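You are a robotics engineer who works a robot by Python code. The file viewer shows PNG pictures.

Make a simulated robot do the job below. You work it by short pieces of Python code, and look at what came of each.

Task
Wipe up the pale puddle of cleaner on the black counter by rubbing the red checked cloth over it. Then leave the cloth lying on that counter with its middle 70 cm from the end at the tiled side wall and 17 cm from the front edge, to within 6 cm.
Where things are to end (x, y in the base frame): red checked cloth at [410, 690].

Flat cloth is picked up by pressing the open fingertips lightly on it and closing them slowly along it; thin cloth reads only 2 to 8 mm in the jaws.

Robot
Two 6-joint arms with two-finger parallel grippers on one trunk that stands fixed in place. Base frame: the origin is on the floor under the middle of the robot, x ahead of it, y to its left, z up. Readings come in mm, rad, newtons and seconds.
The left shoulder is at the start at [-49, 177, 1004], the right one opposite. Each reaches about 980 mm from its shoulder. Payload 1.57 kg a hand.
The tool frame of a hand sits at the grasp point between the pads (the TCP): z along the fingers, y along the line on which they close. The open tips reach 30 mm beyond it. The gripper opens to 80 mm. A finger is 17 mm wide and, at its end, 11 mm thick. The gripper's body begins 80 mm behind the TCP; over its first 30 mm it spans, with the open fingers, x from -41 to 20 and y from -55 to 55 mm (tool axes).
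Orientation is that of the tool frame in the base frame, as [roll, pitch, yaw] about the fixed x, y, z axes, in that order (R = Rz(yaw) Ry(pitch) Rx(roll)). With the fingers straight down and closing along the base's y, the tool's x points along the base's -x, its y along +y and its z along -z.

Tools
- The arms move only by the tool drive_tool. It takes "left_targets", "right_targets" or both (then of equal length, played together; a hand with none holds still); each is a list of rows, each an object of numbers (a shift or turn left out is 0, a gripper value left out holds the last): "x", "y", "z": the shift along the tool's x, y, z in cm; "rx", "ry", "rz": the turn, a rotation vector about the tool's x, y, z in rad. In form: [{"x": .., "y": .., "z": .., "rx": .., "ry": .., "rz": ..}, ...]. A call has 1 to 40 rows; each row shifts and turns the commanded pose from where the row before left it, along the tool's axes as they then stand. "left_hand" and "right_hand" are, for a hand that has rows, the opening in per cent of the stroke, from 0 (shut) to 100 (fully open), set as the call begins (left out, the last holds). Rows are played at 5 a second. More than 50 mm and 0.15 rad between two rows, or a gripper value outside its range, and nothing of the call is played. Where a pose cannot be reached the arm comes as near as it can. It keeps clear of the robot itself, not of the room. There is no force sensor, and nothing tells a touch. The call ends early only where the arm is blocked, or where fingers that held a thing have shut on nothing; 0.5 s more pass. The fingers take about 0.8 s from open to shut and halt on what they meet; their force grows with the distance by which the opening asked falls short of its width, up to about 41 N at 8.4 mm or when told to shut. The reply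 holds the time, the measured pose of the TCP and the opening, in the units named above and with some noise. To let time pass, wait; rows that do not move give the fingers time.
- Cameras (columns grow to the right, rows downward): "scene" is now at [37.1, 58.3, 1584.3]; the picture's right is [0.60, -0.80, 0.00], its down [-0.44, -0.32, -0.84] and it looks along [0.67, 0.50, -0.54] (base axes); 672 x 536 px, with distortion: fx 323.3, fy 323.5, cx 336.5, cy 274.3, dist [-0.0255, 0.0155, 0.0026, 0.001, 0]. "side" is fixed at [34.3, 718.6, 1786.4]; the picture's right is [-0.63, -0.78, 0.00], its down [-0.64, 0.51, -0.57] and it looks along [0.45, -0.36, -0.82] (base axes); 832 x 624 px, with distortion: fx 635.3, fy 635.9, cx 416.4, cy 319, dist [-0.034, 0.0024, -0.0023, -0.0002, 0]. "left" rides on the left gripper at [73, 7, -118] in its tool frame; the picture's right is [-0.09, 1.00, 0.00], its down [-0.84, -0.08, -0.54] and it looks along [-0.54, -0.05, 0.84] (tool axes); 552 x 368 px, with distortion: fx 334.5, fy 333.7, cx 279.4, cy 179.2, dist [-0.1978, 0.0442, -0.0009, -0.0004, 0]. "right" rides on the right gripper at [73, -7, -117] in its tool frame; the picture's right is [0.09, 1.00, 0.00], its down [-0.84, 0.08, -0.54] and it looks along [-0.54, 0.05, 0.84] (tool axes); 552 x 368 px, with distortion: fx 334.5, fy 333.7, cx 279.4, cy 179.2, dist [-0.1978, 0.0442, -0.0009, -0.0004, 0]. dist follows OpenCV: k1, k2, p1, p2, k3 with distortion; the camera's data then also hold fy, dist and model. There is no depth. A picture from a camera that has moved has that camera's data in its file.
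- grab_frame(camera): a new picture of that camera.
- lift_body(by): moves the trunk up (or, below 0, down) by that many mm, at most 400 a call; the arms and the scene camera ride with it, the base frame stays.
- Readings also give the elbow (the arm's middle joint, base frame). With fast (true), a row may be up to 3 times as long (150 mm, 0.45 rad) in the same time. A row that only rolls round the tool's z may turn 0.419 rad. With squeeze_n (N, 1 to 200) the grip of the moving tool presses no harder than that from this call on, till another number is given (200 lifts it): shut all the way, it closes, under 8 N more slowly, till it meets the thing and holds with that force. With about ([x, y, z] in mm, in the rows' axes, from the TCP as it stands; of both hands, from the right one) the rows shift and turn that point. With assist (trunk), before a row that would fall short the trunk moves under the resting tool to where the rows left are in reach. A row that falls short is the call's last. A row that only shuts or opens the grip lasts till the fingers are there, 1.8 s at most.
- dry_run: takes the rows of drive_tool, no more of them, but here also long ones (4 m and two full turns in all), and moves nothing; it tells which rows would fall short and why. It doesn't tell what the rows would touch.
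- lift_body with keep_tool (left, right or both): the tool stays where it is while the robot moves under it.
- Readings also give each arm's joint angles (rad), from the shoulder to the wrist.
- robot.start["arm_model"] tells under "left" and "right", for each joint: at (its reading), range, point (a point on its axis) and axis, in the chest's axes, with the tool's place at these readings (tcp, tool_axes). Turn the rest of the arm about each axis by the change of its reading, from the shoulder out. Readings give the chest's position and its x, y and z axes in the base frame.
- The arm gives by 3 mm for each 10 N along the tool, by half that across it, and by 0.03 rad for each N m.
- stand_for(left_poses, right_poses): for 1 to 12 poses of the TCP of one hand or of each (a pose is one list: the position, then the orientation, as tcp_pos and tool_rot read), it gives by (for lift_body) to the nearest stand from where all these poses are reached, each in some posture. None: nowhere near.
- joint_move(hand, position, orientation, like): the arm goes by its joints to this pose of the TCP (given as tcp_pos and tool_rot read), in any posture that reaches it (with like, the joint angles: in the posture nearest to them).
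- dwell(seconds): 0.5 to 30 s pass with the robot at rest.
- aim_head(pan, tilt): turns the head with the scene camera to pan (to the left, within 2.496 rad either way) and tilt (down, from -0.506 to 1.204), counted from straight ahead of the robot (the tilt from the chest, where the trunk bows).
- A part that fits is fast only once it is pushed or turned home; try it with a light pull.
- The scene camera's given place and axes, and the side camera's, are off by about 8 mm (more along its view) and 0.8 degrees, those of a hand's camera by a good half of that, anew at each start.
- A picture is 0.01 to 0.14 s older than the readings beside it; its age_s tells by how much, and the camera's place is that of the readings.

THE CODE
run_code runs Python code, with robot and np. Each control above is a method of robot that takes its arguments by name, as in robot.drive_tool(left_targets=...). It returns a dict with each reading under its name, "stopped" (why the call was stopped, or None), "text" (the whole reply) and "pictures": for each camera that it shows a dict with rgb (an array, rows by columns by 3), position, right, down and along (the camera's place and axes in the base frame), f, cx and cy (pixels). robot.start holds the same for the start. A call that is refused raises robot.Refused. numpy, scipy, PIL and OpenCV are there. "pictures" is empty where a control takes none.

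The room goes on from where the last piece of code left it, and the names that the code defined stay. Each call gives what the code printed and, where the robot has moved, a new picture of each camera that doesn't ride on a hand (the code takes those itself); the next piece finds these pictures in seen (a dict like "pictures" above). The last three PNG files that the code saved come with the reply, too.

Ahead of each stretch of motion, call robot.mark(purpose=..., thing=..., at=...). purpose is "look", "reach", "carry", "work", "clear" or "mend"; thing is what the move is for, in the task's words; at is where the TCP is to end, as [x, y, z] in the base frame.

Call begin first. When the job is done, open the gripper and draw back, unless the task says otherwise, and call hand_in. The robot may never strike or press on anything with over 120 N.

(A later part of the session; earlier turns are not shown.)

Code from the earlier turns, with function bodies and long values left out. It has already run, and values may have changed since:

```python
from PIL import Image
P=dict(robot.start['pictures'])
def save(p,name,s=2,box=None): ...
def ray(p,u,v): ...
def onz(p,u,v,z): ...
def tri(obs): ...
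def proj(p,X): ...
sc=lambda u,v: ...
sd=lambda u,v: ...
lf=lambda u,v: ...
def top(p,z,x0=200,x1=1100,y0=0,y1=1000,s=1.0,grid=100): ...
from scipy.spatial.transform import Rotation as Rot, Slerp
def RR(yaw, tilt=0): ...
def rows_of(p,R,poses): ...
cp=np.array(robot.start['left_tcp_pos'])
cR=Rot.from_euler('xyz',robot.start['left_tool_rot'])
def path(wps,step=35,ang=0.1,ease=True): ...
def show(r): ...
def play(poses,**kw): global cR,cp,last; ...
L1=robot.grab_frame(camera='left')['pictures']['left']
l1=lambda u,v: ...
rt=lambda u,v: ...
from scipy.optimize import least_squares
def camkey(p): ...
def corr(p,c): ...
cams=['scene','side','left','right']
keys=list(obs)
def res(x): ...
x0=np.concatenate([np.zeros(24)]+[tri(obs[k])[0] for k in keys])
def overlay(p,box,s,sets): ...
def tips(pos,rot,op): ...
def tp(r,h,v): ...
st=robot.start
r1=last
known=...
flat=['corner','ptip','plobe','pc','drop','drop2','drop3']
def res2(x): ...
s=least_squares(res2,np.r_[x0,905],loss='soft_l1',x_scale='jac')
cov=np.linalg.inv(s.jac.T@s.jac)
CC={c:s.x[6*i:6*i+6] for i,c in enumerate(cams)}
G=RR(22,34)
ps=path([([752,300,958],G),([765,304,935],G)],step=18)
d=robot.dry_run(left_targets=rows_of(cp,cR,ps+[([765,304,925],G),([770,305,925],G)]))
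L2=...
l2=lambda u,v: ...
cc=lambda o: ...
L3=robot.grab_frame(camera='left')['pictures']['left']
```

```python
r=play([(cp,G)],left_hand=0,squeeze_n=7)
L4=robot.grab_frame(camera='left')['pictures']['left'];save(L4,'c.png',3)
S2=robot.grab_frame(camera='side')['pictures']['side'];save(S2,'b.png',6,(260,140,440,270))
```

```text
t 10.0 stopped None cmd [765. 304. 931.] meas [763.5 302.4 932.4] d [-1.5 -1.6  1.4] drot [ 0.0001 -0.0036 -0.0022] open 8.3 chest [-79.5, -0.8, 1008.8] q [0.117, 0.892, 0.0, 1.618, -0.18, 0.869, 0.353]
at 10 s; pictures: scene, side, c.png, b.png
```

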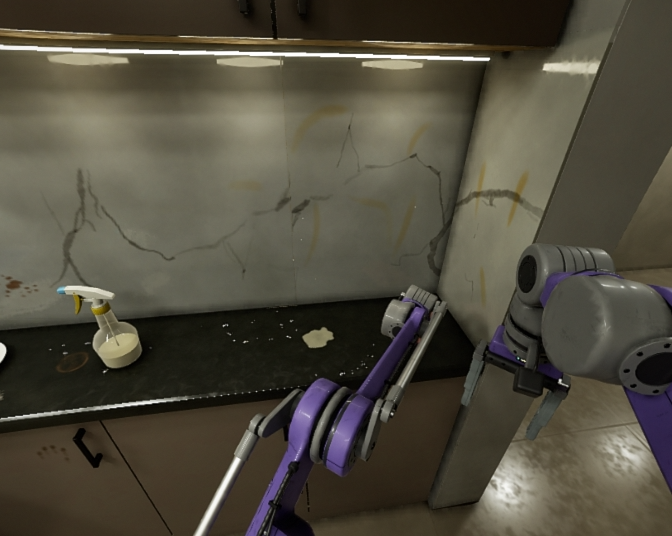

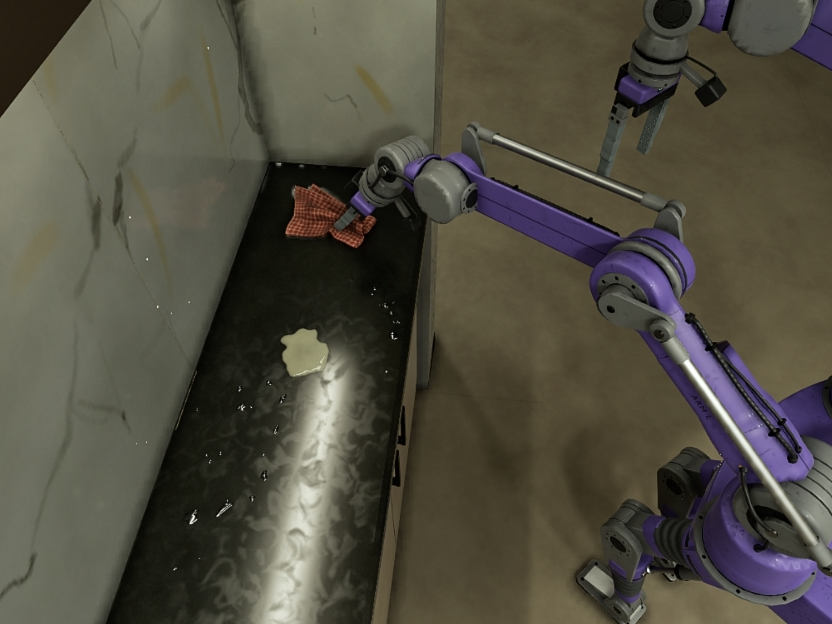

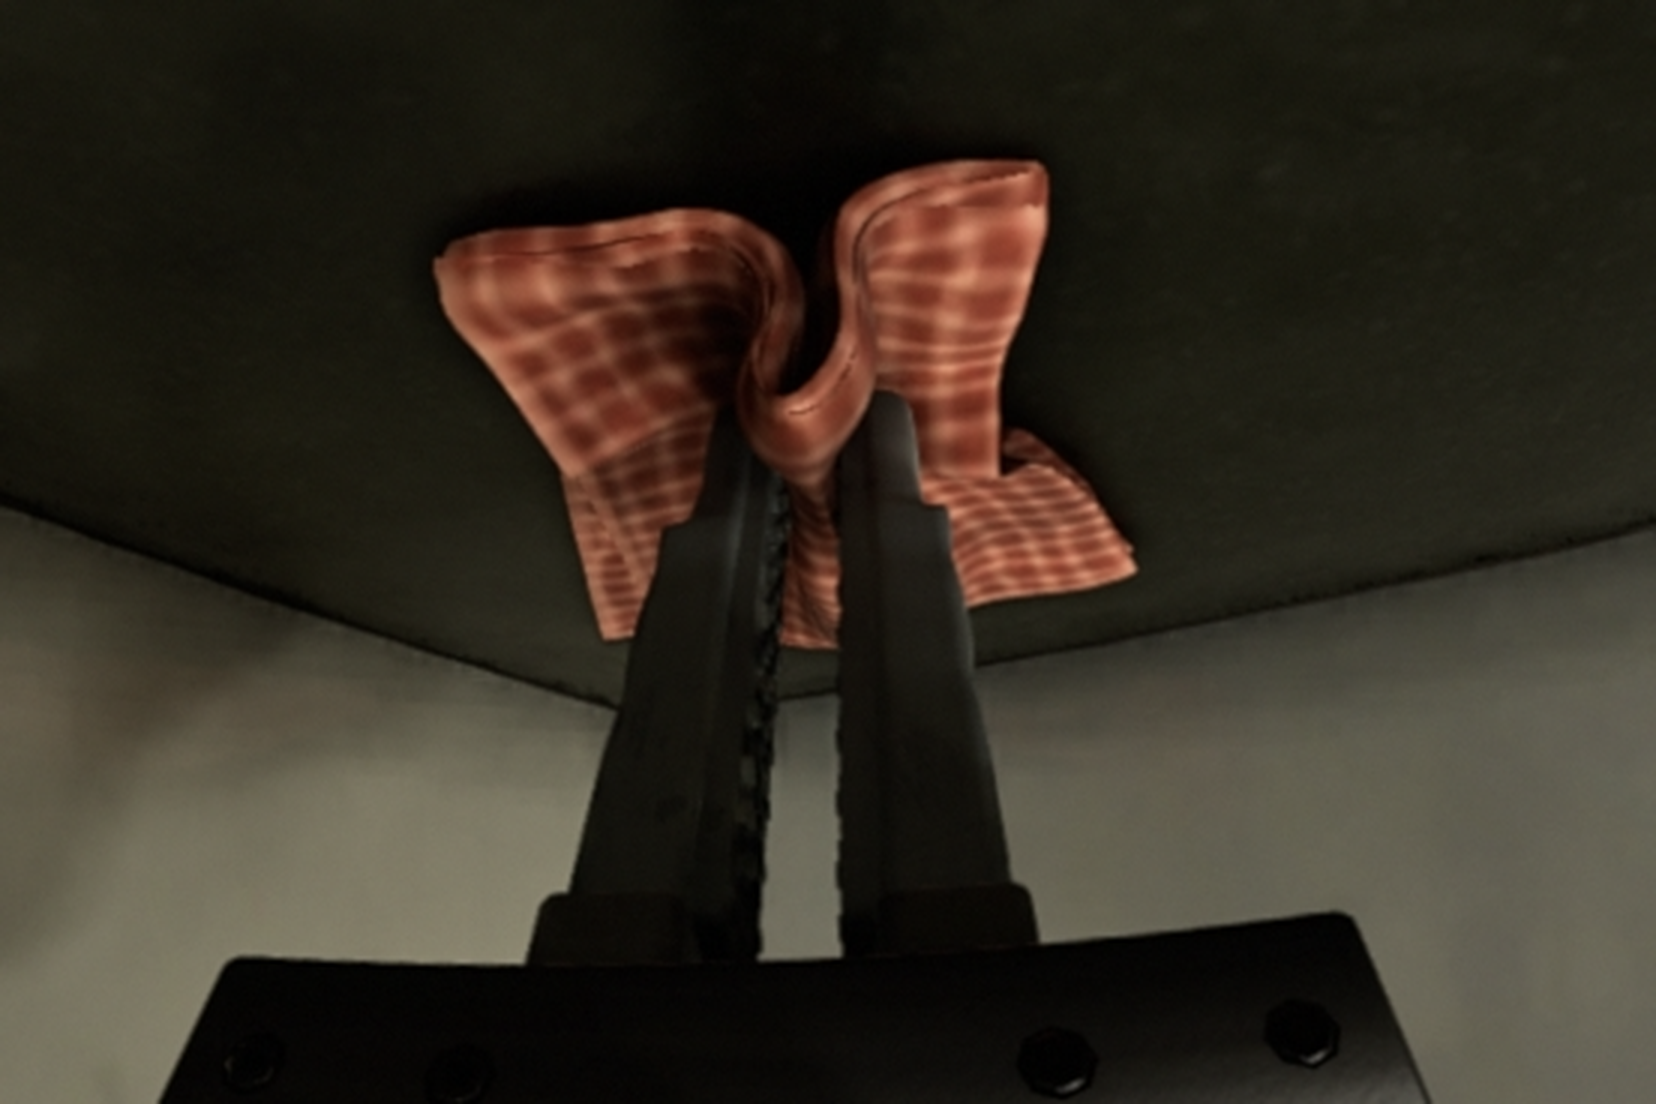

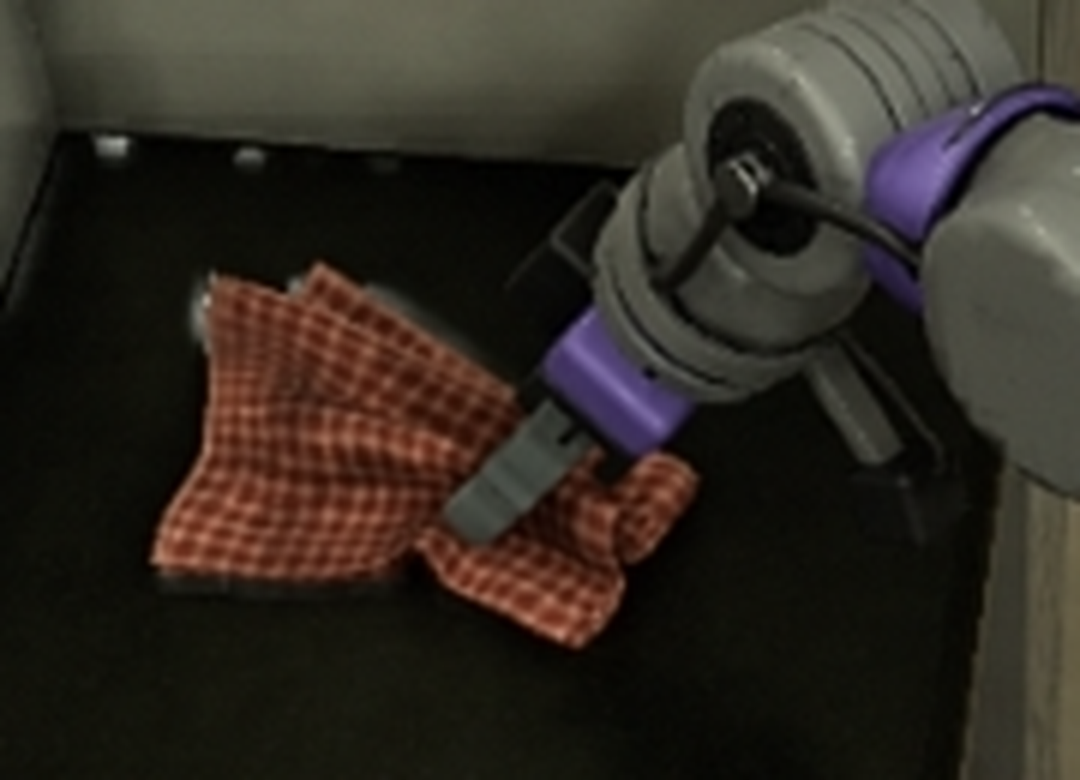

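```python
U=np.array([-1,1,0])/2**.5;N=np.array([1,1,0])/2**.5
def pmask(p):
    im=top(corr(p,CC['side']),901,500,680,440,600,1,0).astype(int)
    m=((im[...,1]>95)&(im[...,1]-im[...,2]>32)&(im[...,0]-im[...,1]<25))
    i,j=np.nonzero(m);return np.stack([680-i,600-j,0*i+901],1)
PM=pmask(P['side']);print(len(PM),PM.mean(0),np.percentile(PM@U,[0,1,99,100]),np.percentile(PM@N,[0,1,99,100]))
for n0 in range(730,840,10):
    q=PM[(PM@N>=n0)&(PM@N<n0+10)]
    if len(q):print(n0,(q@U).min().round(),(q@U).max().round())
W=RR(30,34)
def tcp(u,n,z,R=W):
    o=R.apply([8.5,0,30]);q=U*u+N*n-o;q[2]=z;return q
r=play([(cp,G)],left_hand=0,squeeze_n=200)
if r['left_opening']>2:
    a=tcp(-125,818,931)
    ps=path([(cp+[-12,10,22],G),(tcp(-160,812,955),W),(a,W)],step=28)
    d=robot.dry_run(left_targets=rows_of(cp,cR,ps));print(d['text'])
    robot.mark(purpose="carry",thing="red checked cloth",at=a.round().tolist())
    r=play(ps)
L4=robot.grab_frame(camera='left')['pictures']['left'];save(L4,'c.png',2)
S2=robot.grab_frame(camera='side')['pictures']['side'];save(S2,'b.png',4,(200,200,460,440))
```

```text
4499 [589.02578351 518.27850633 901.        ] [-92.63098834 -90.50966799  -9.8853528   -5.65685425] [745.29054737 746.70476093 818.12254583 823.0722933 ]
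740 -64.0 -23.0
750 -69.0 -22.0
760 -78.0 -15.0
770 -93.0 -9.0
780 -92.0 -6.0
790 -93.0 -6.0
800 -89.0 -14.0
810 -78.0 -32.0
820 -75.0 -66.0
t 10.3 stopped None cmd [765. 304. 931.] meas [763.4 302.3 932.4] d [-1.6 -1.7  1.4] drot [ 0.0001 -0.0046 -0.0022] open 8.3 chest [-79.5, -0.8, 1008.8] q [0.117, 0.89, 0.0, 1.62, -0.182, 0.869, 0.353]
every row is in reach
t 12.9 stopped None cmd [658.4 485.2 931. ] meas [658.4 483.2 933.6] d [ 0.  -2.   2.6] drot [ 0.0044 -0.0006  0.0041] open 7.5 chest [-79.4, -1.1, 1008.9] q [0.401, 0.709, 0.0, 1.801, -0.031, 0.86, 0.148]
at 13 s; pictures: scene, side, c.png, b.png
```

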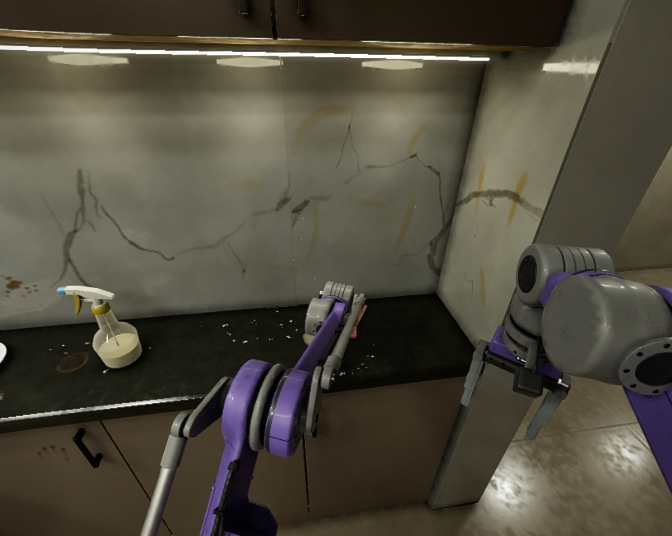

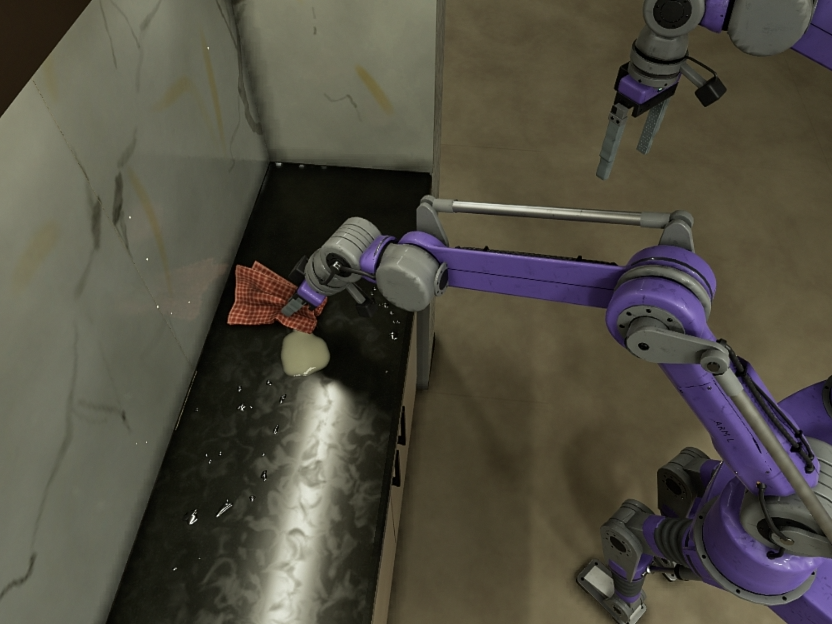

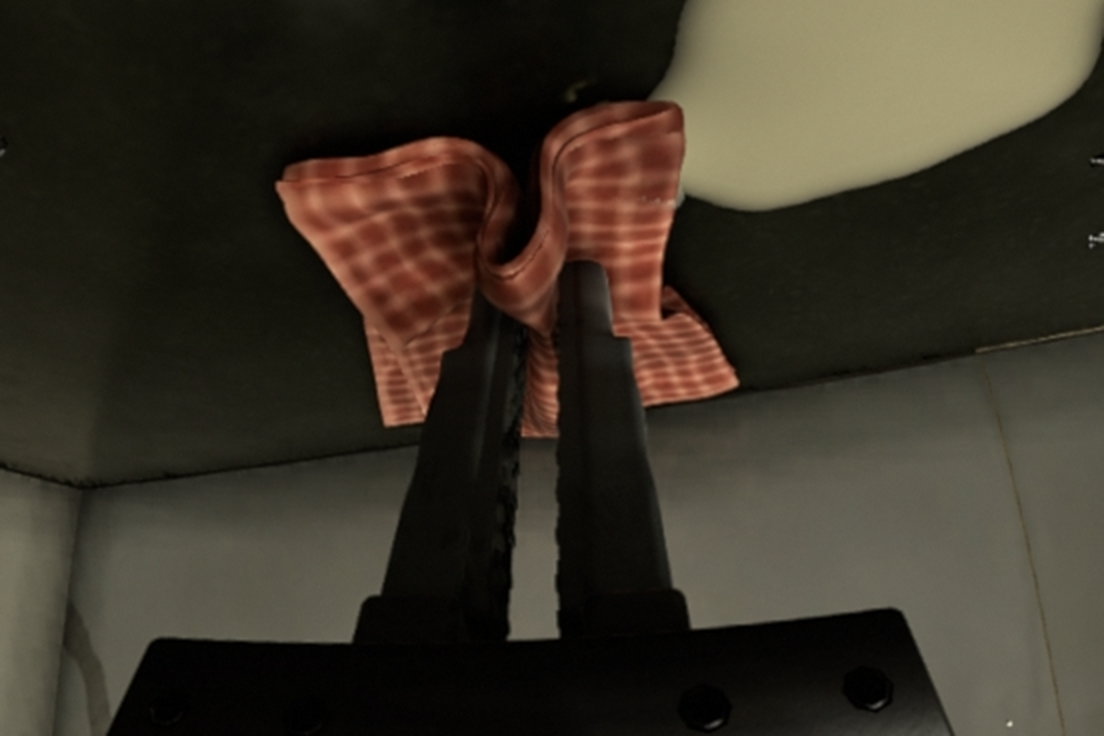

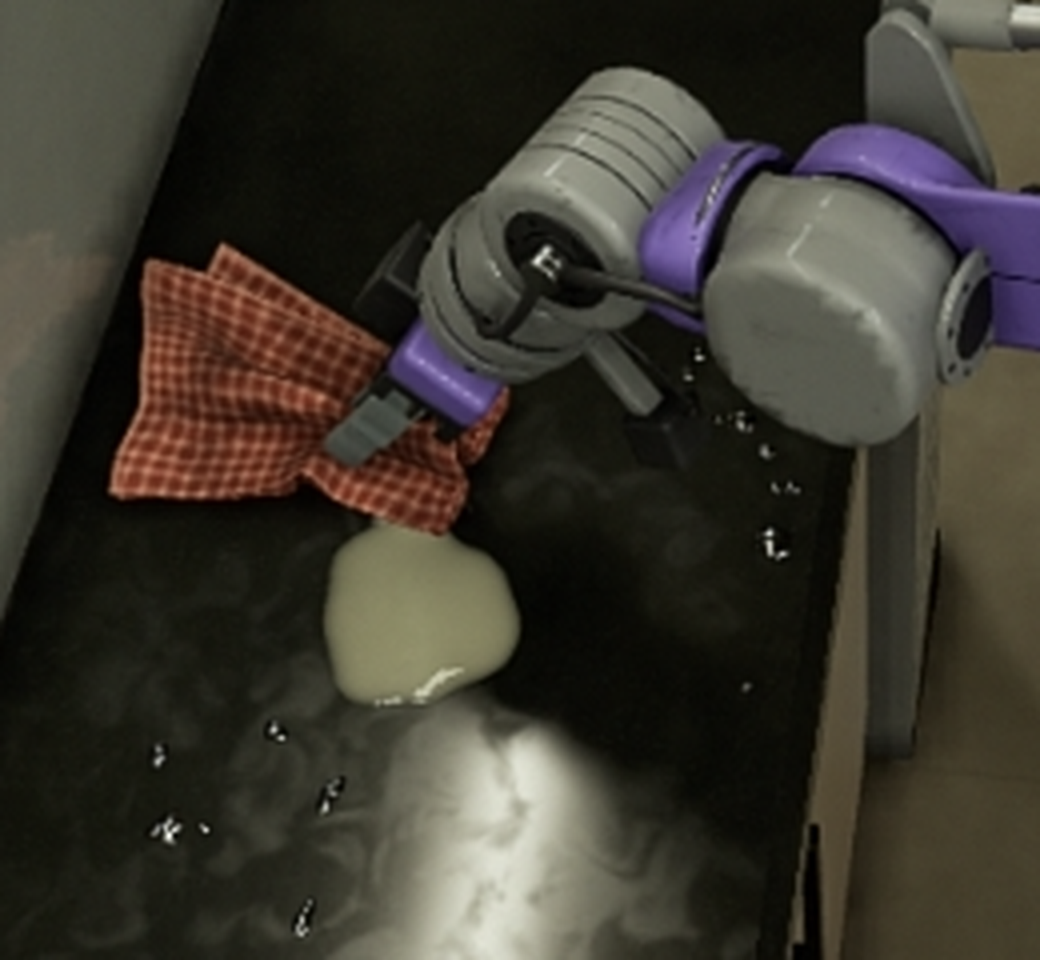

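```python
def strokes(pts,z=931,k=8,R=W):
    out=[]
    for (u0,n0),(u1,n1) in zip(pts[:-1],pts[1:]):
        for i in range(1,k+1):
            t=i/k;out.append((tcp(u0+(u1-u0)*(1-np.cos(np.pi*t))/2,n0+(n1-n0)*(t+.7*np.sin(2*np.pi*t)/(2*np.pi)),z,R),R))
    return out
def look():
    global LL,SS
    LL=robot.grab_frame(camera='left')['pictures']['left'];save(LL,'c.png',2)
    SS=robot.grab_frame(camera='side')['pictures']['side'];save(SS,'b.png',4,(170,240,440,480))
ps=strokes([(-125,818),(22,806),(-120,782),(22,762)])
robot.mark(purpose="work",thing="pale puddle of cleaner",at=ps[-1][0].round().tolist())
r=play(ps);look()
```

```text
t 18.2 stopped None cmd [514.8 549.5 931. ] meas [516.1 549.4 933.3] d [ 1.3 -0.1  2.3] drot [ 0.0043 -0.0016  0.0025] open 7.4 chest [-79.1, -1.0, 1008.8] q [0.616, 0.464, 0.0, 2.019, 0.152, 0.873, -0.133]
at 18 s; pictures: scene, side, c.png, b.png
```

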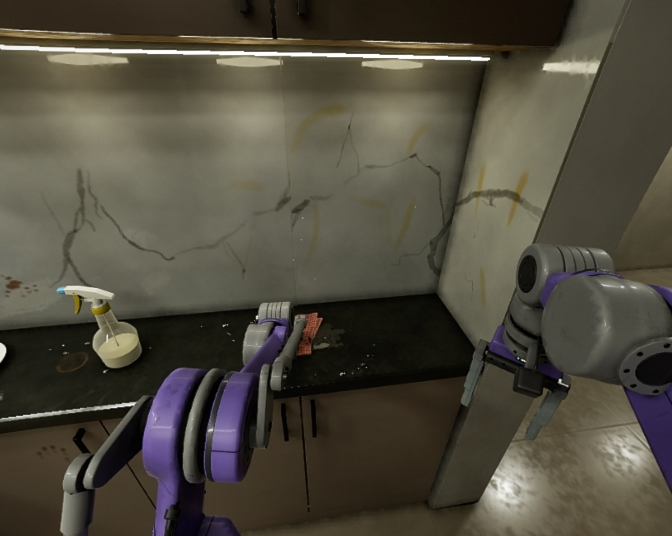

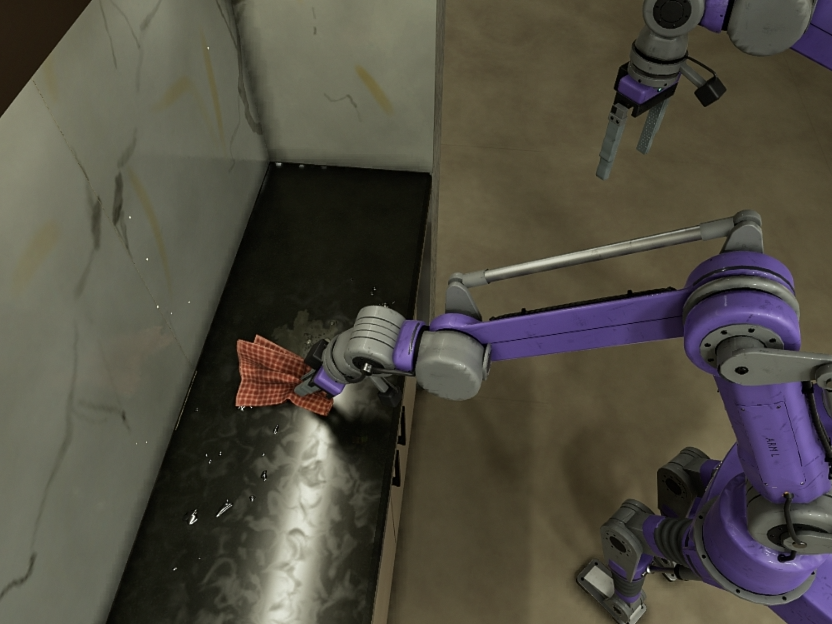

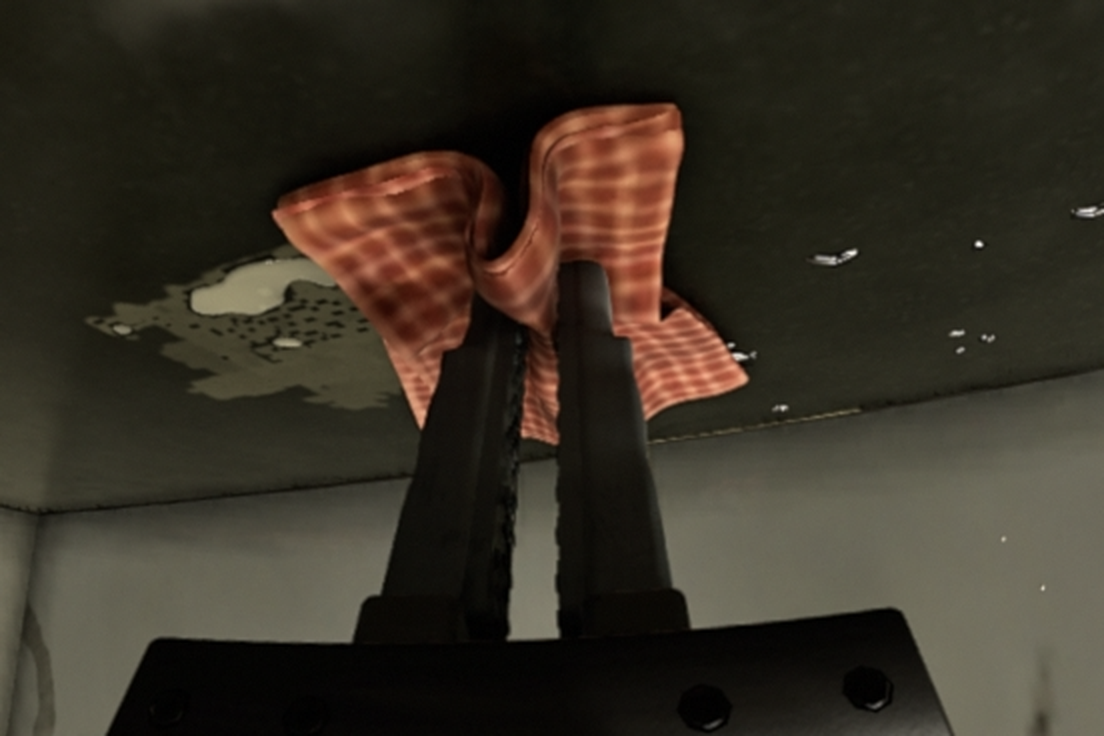

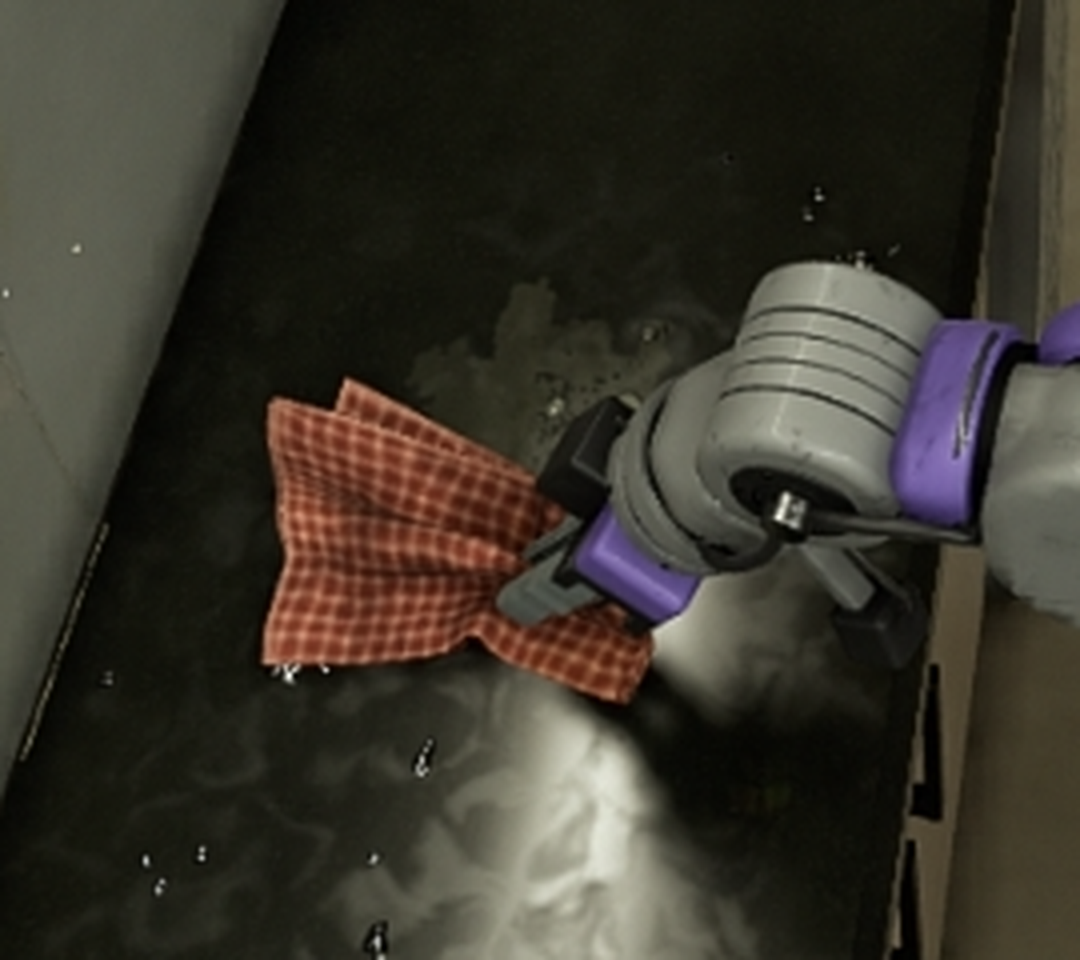

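```python
def topun(p,cam,u0=-220,u1=140,n0=640,n1=940,s=2.5,z=901,g=.6):
    q=corr(p,CC[cam]);M=np.stack([N,U,[0,0,1]])
    for k in('position','right','down','along'):q[k]=M@q[k]
    q['rgb']=(255*(p['rgb']/255.)**g).astype('u1')
    return top(q,z,n0,n1,u0,u1,s,50)
Image.fromarray(np.hstack([topun(LL,'left'),topun(SS,'side')])).save('a.png')
RC=robot.grab_frame(camera='right')['pictures']['right']
Image.fromarray(np.hstack([topun(seen['scene'],'scene'),topun(RC,'right')])).save('b.png')
```

```text
at 18 s; pictures: a.png, b.png
```

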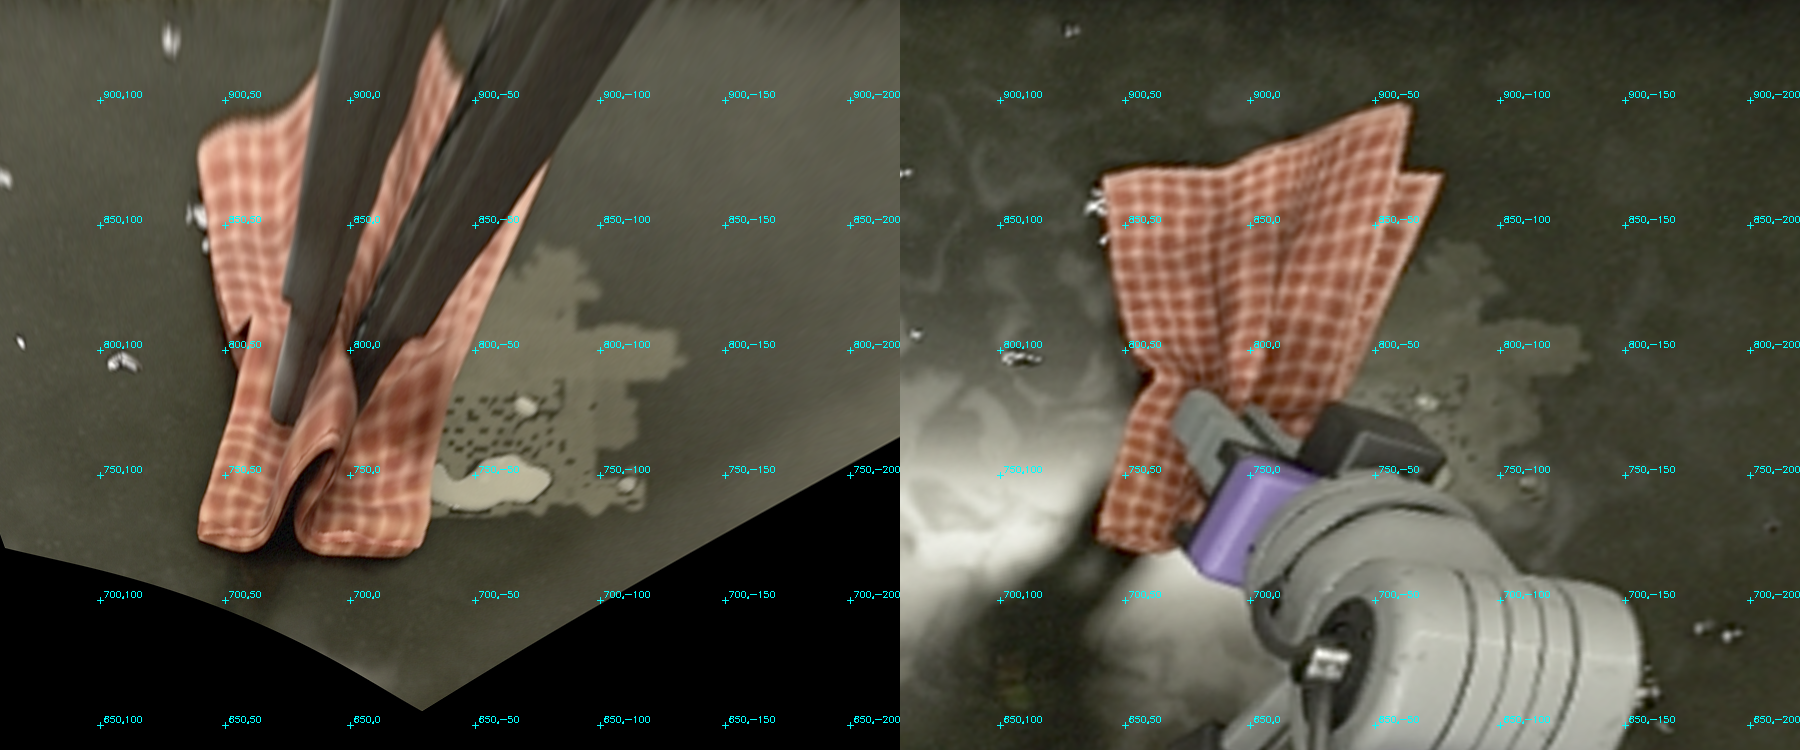

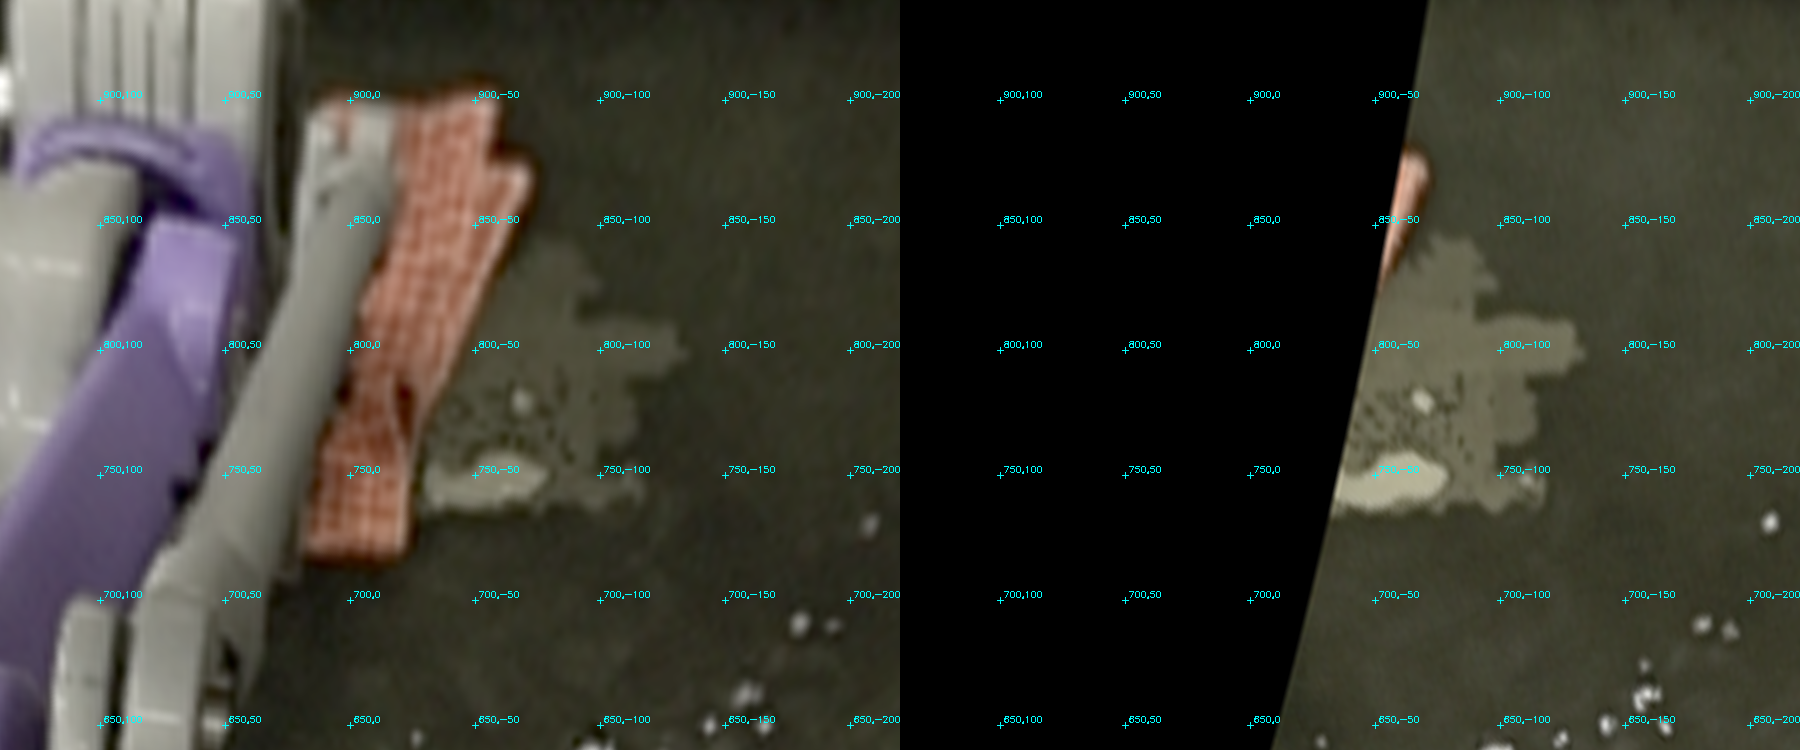

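```python
ps=strokes([(22,762),(-135,732),(55,738)],k=11)
robot.mark(purpose="work",thing="pale puddle of cleaner",at=ps[-1][0].round().tolist())
r=play(ps);look()
Image.fromarray(np.hstack([topun(LL,'left'),topun(SS,'side')])).save('a.png')
```

```text
t 23.1 stopped None cmd [474.5 555.9 931. ] meas [474.2 554.8 933.2] d [-0.3 -1.1  2.2] drot [ 0.0052 -0.0006  0.0008] open 7.5 chest [-79.1, -1.1, 1008.8] q [0.674, 0.396, 0.0, 2.073, 0.201, 0.883, -0.206]
at 23 s; pictures: scene, side, c.png, b.png, a.png
```

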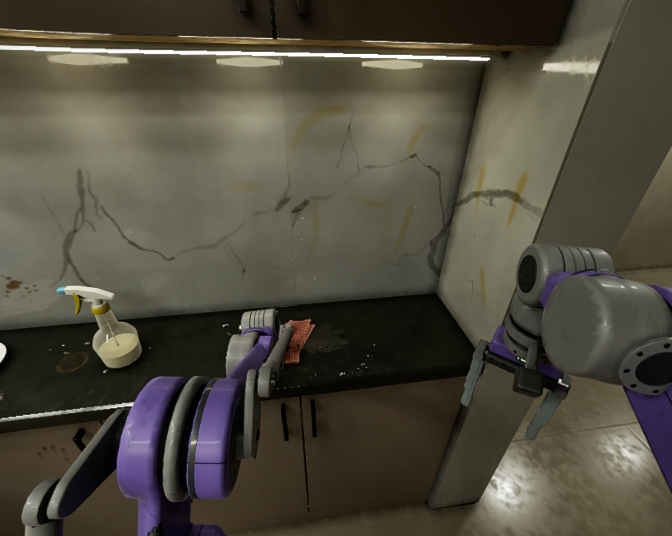

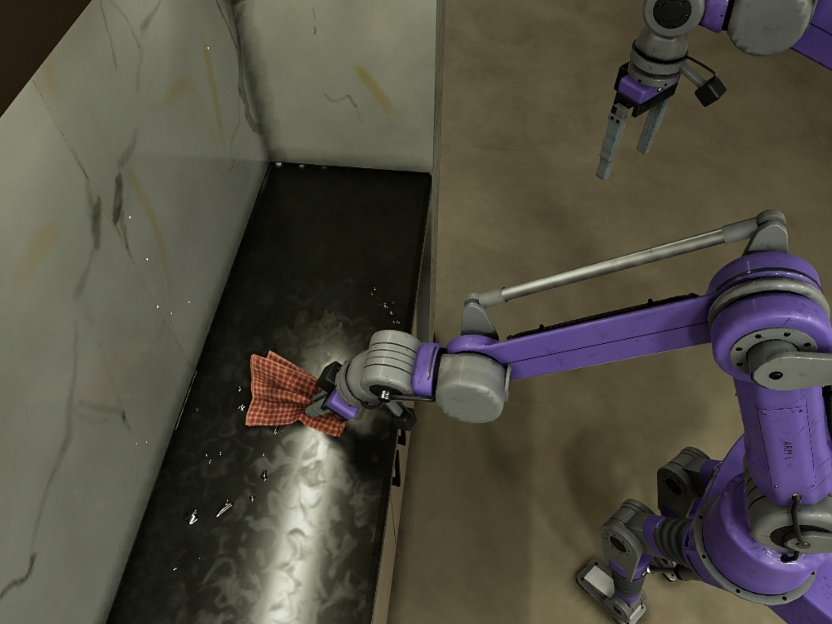

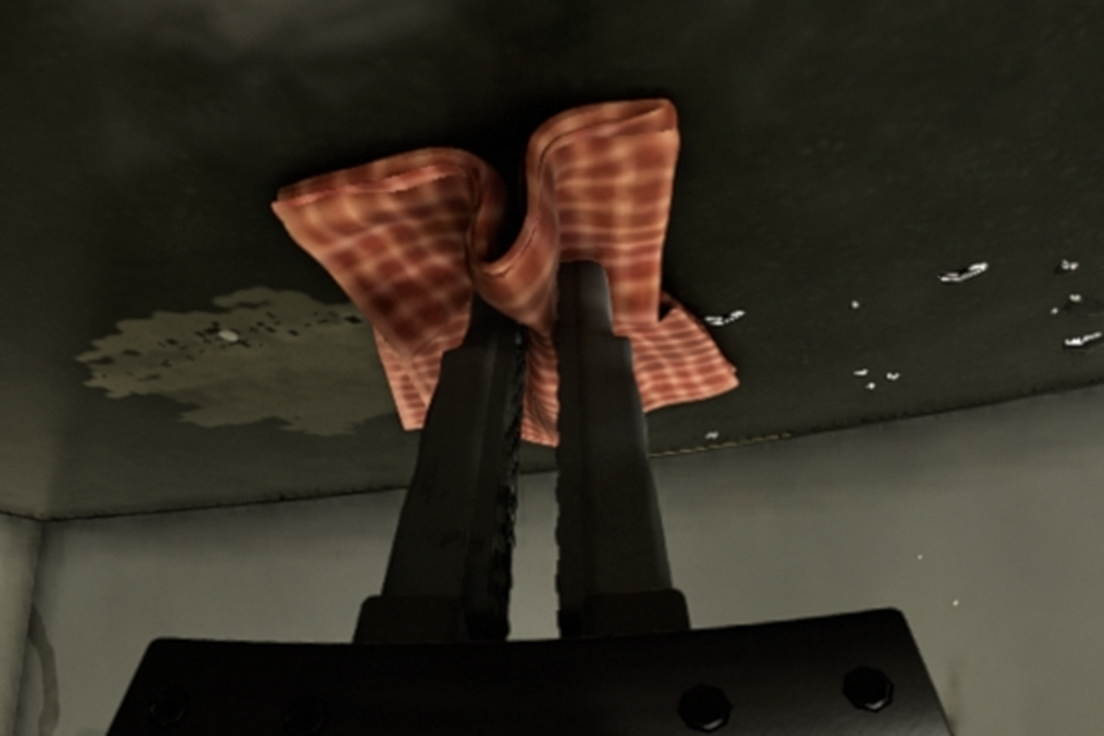

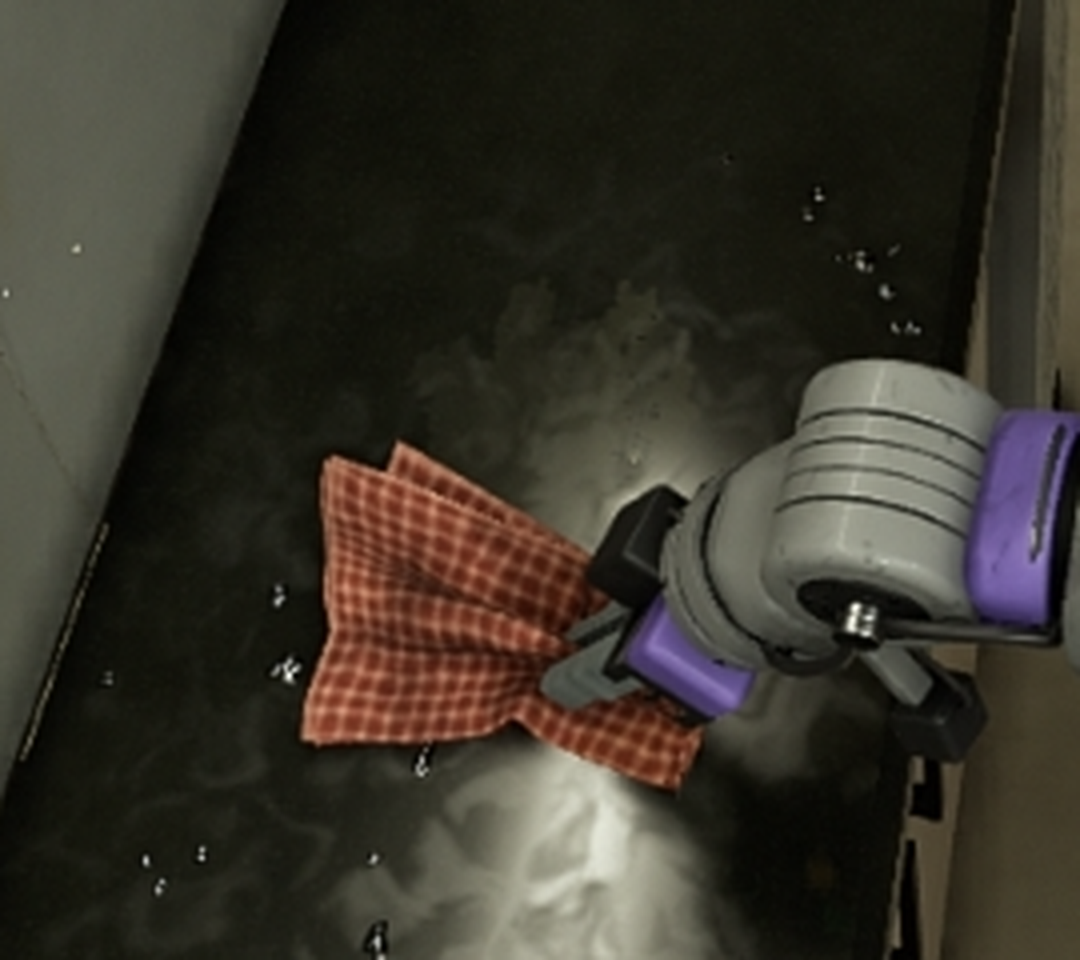

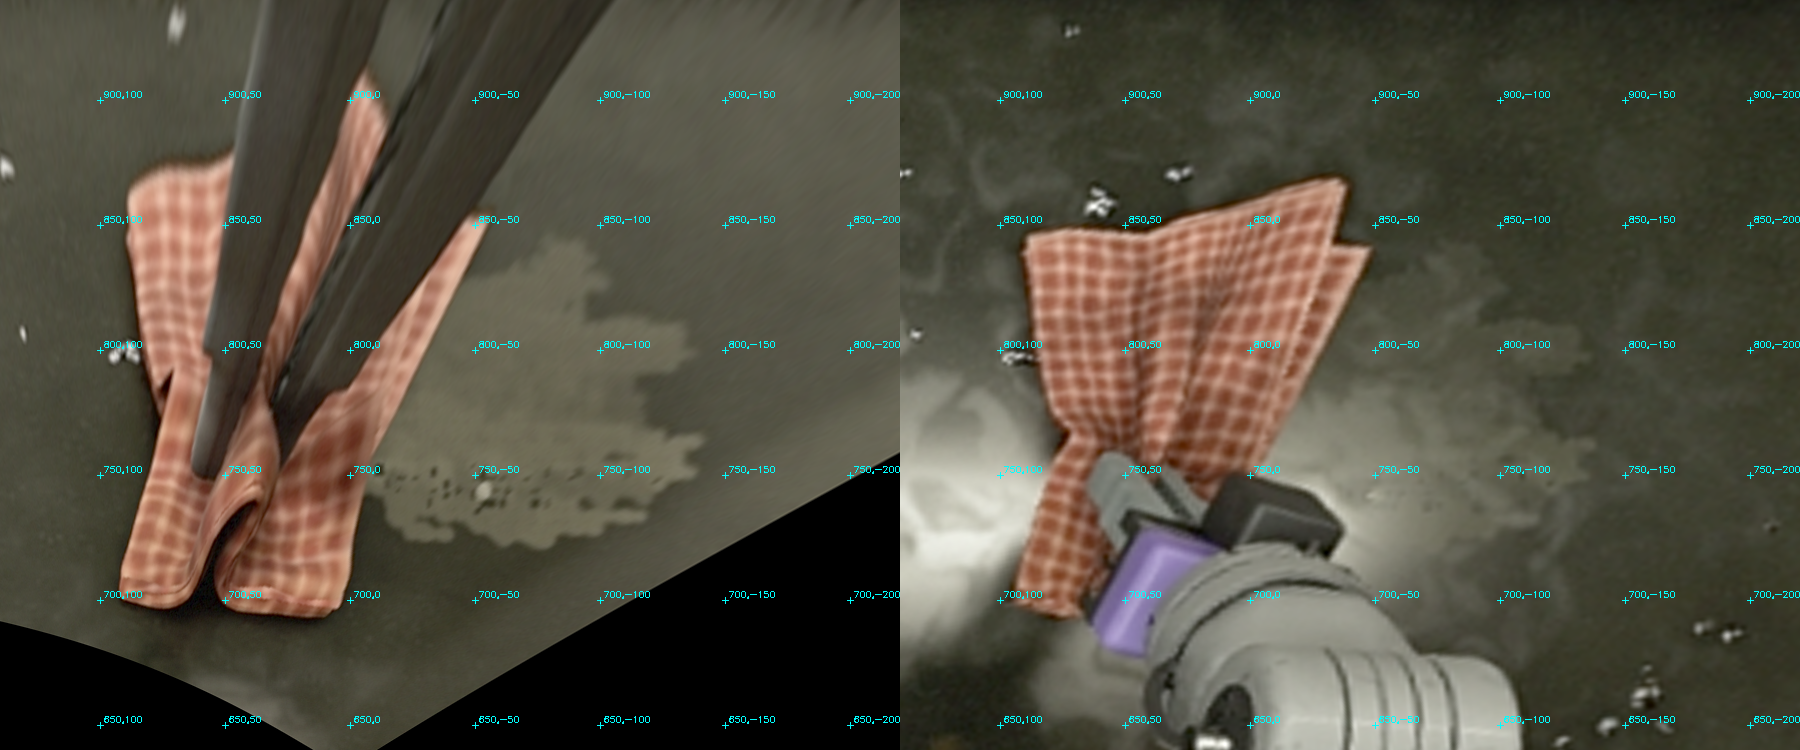

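```python
RC2=robot.grab_frame(camera='right')['pictures']['right'];SC2=seen['scene']
ps=strokes([(55,738),(-145,728),(40,765),(-145,790),(65,818)],z=930.5,k=10)
robot.mark(purpose="work",thing="pale puddle of cleaner",at=ps[-1][0].round().tolist())
r=play(ps)
RC3=robot.grab_frame(camera='right')['pictures']['right']
look()
Image.fromarray(np.hstack([topun(LL,'left'),topun(SS,'side')])).save('a.png')
Image.fromarray(np.hstack([topun(q,'right',u1=0) for q in (RC,RC2,RC3)])).save('b.png')
```

```text
t 31.4 stopped None cmd [524.  619.5 930.5] meas [524.  617.9 932.8] d [-0.  -1.6  2.3] drot [ 0.0072 -0.0006  0.0008] open 7.5 chest [-79.8, -0.8, 1008.8] q [0.707, 0.599, 0.0, 1.939, 0.229, 0.892, -0.248]
at 32 s; pictures: scene, side, c.png, a.png, b.png
```

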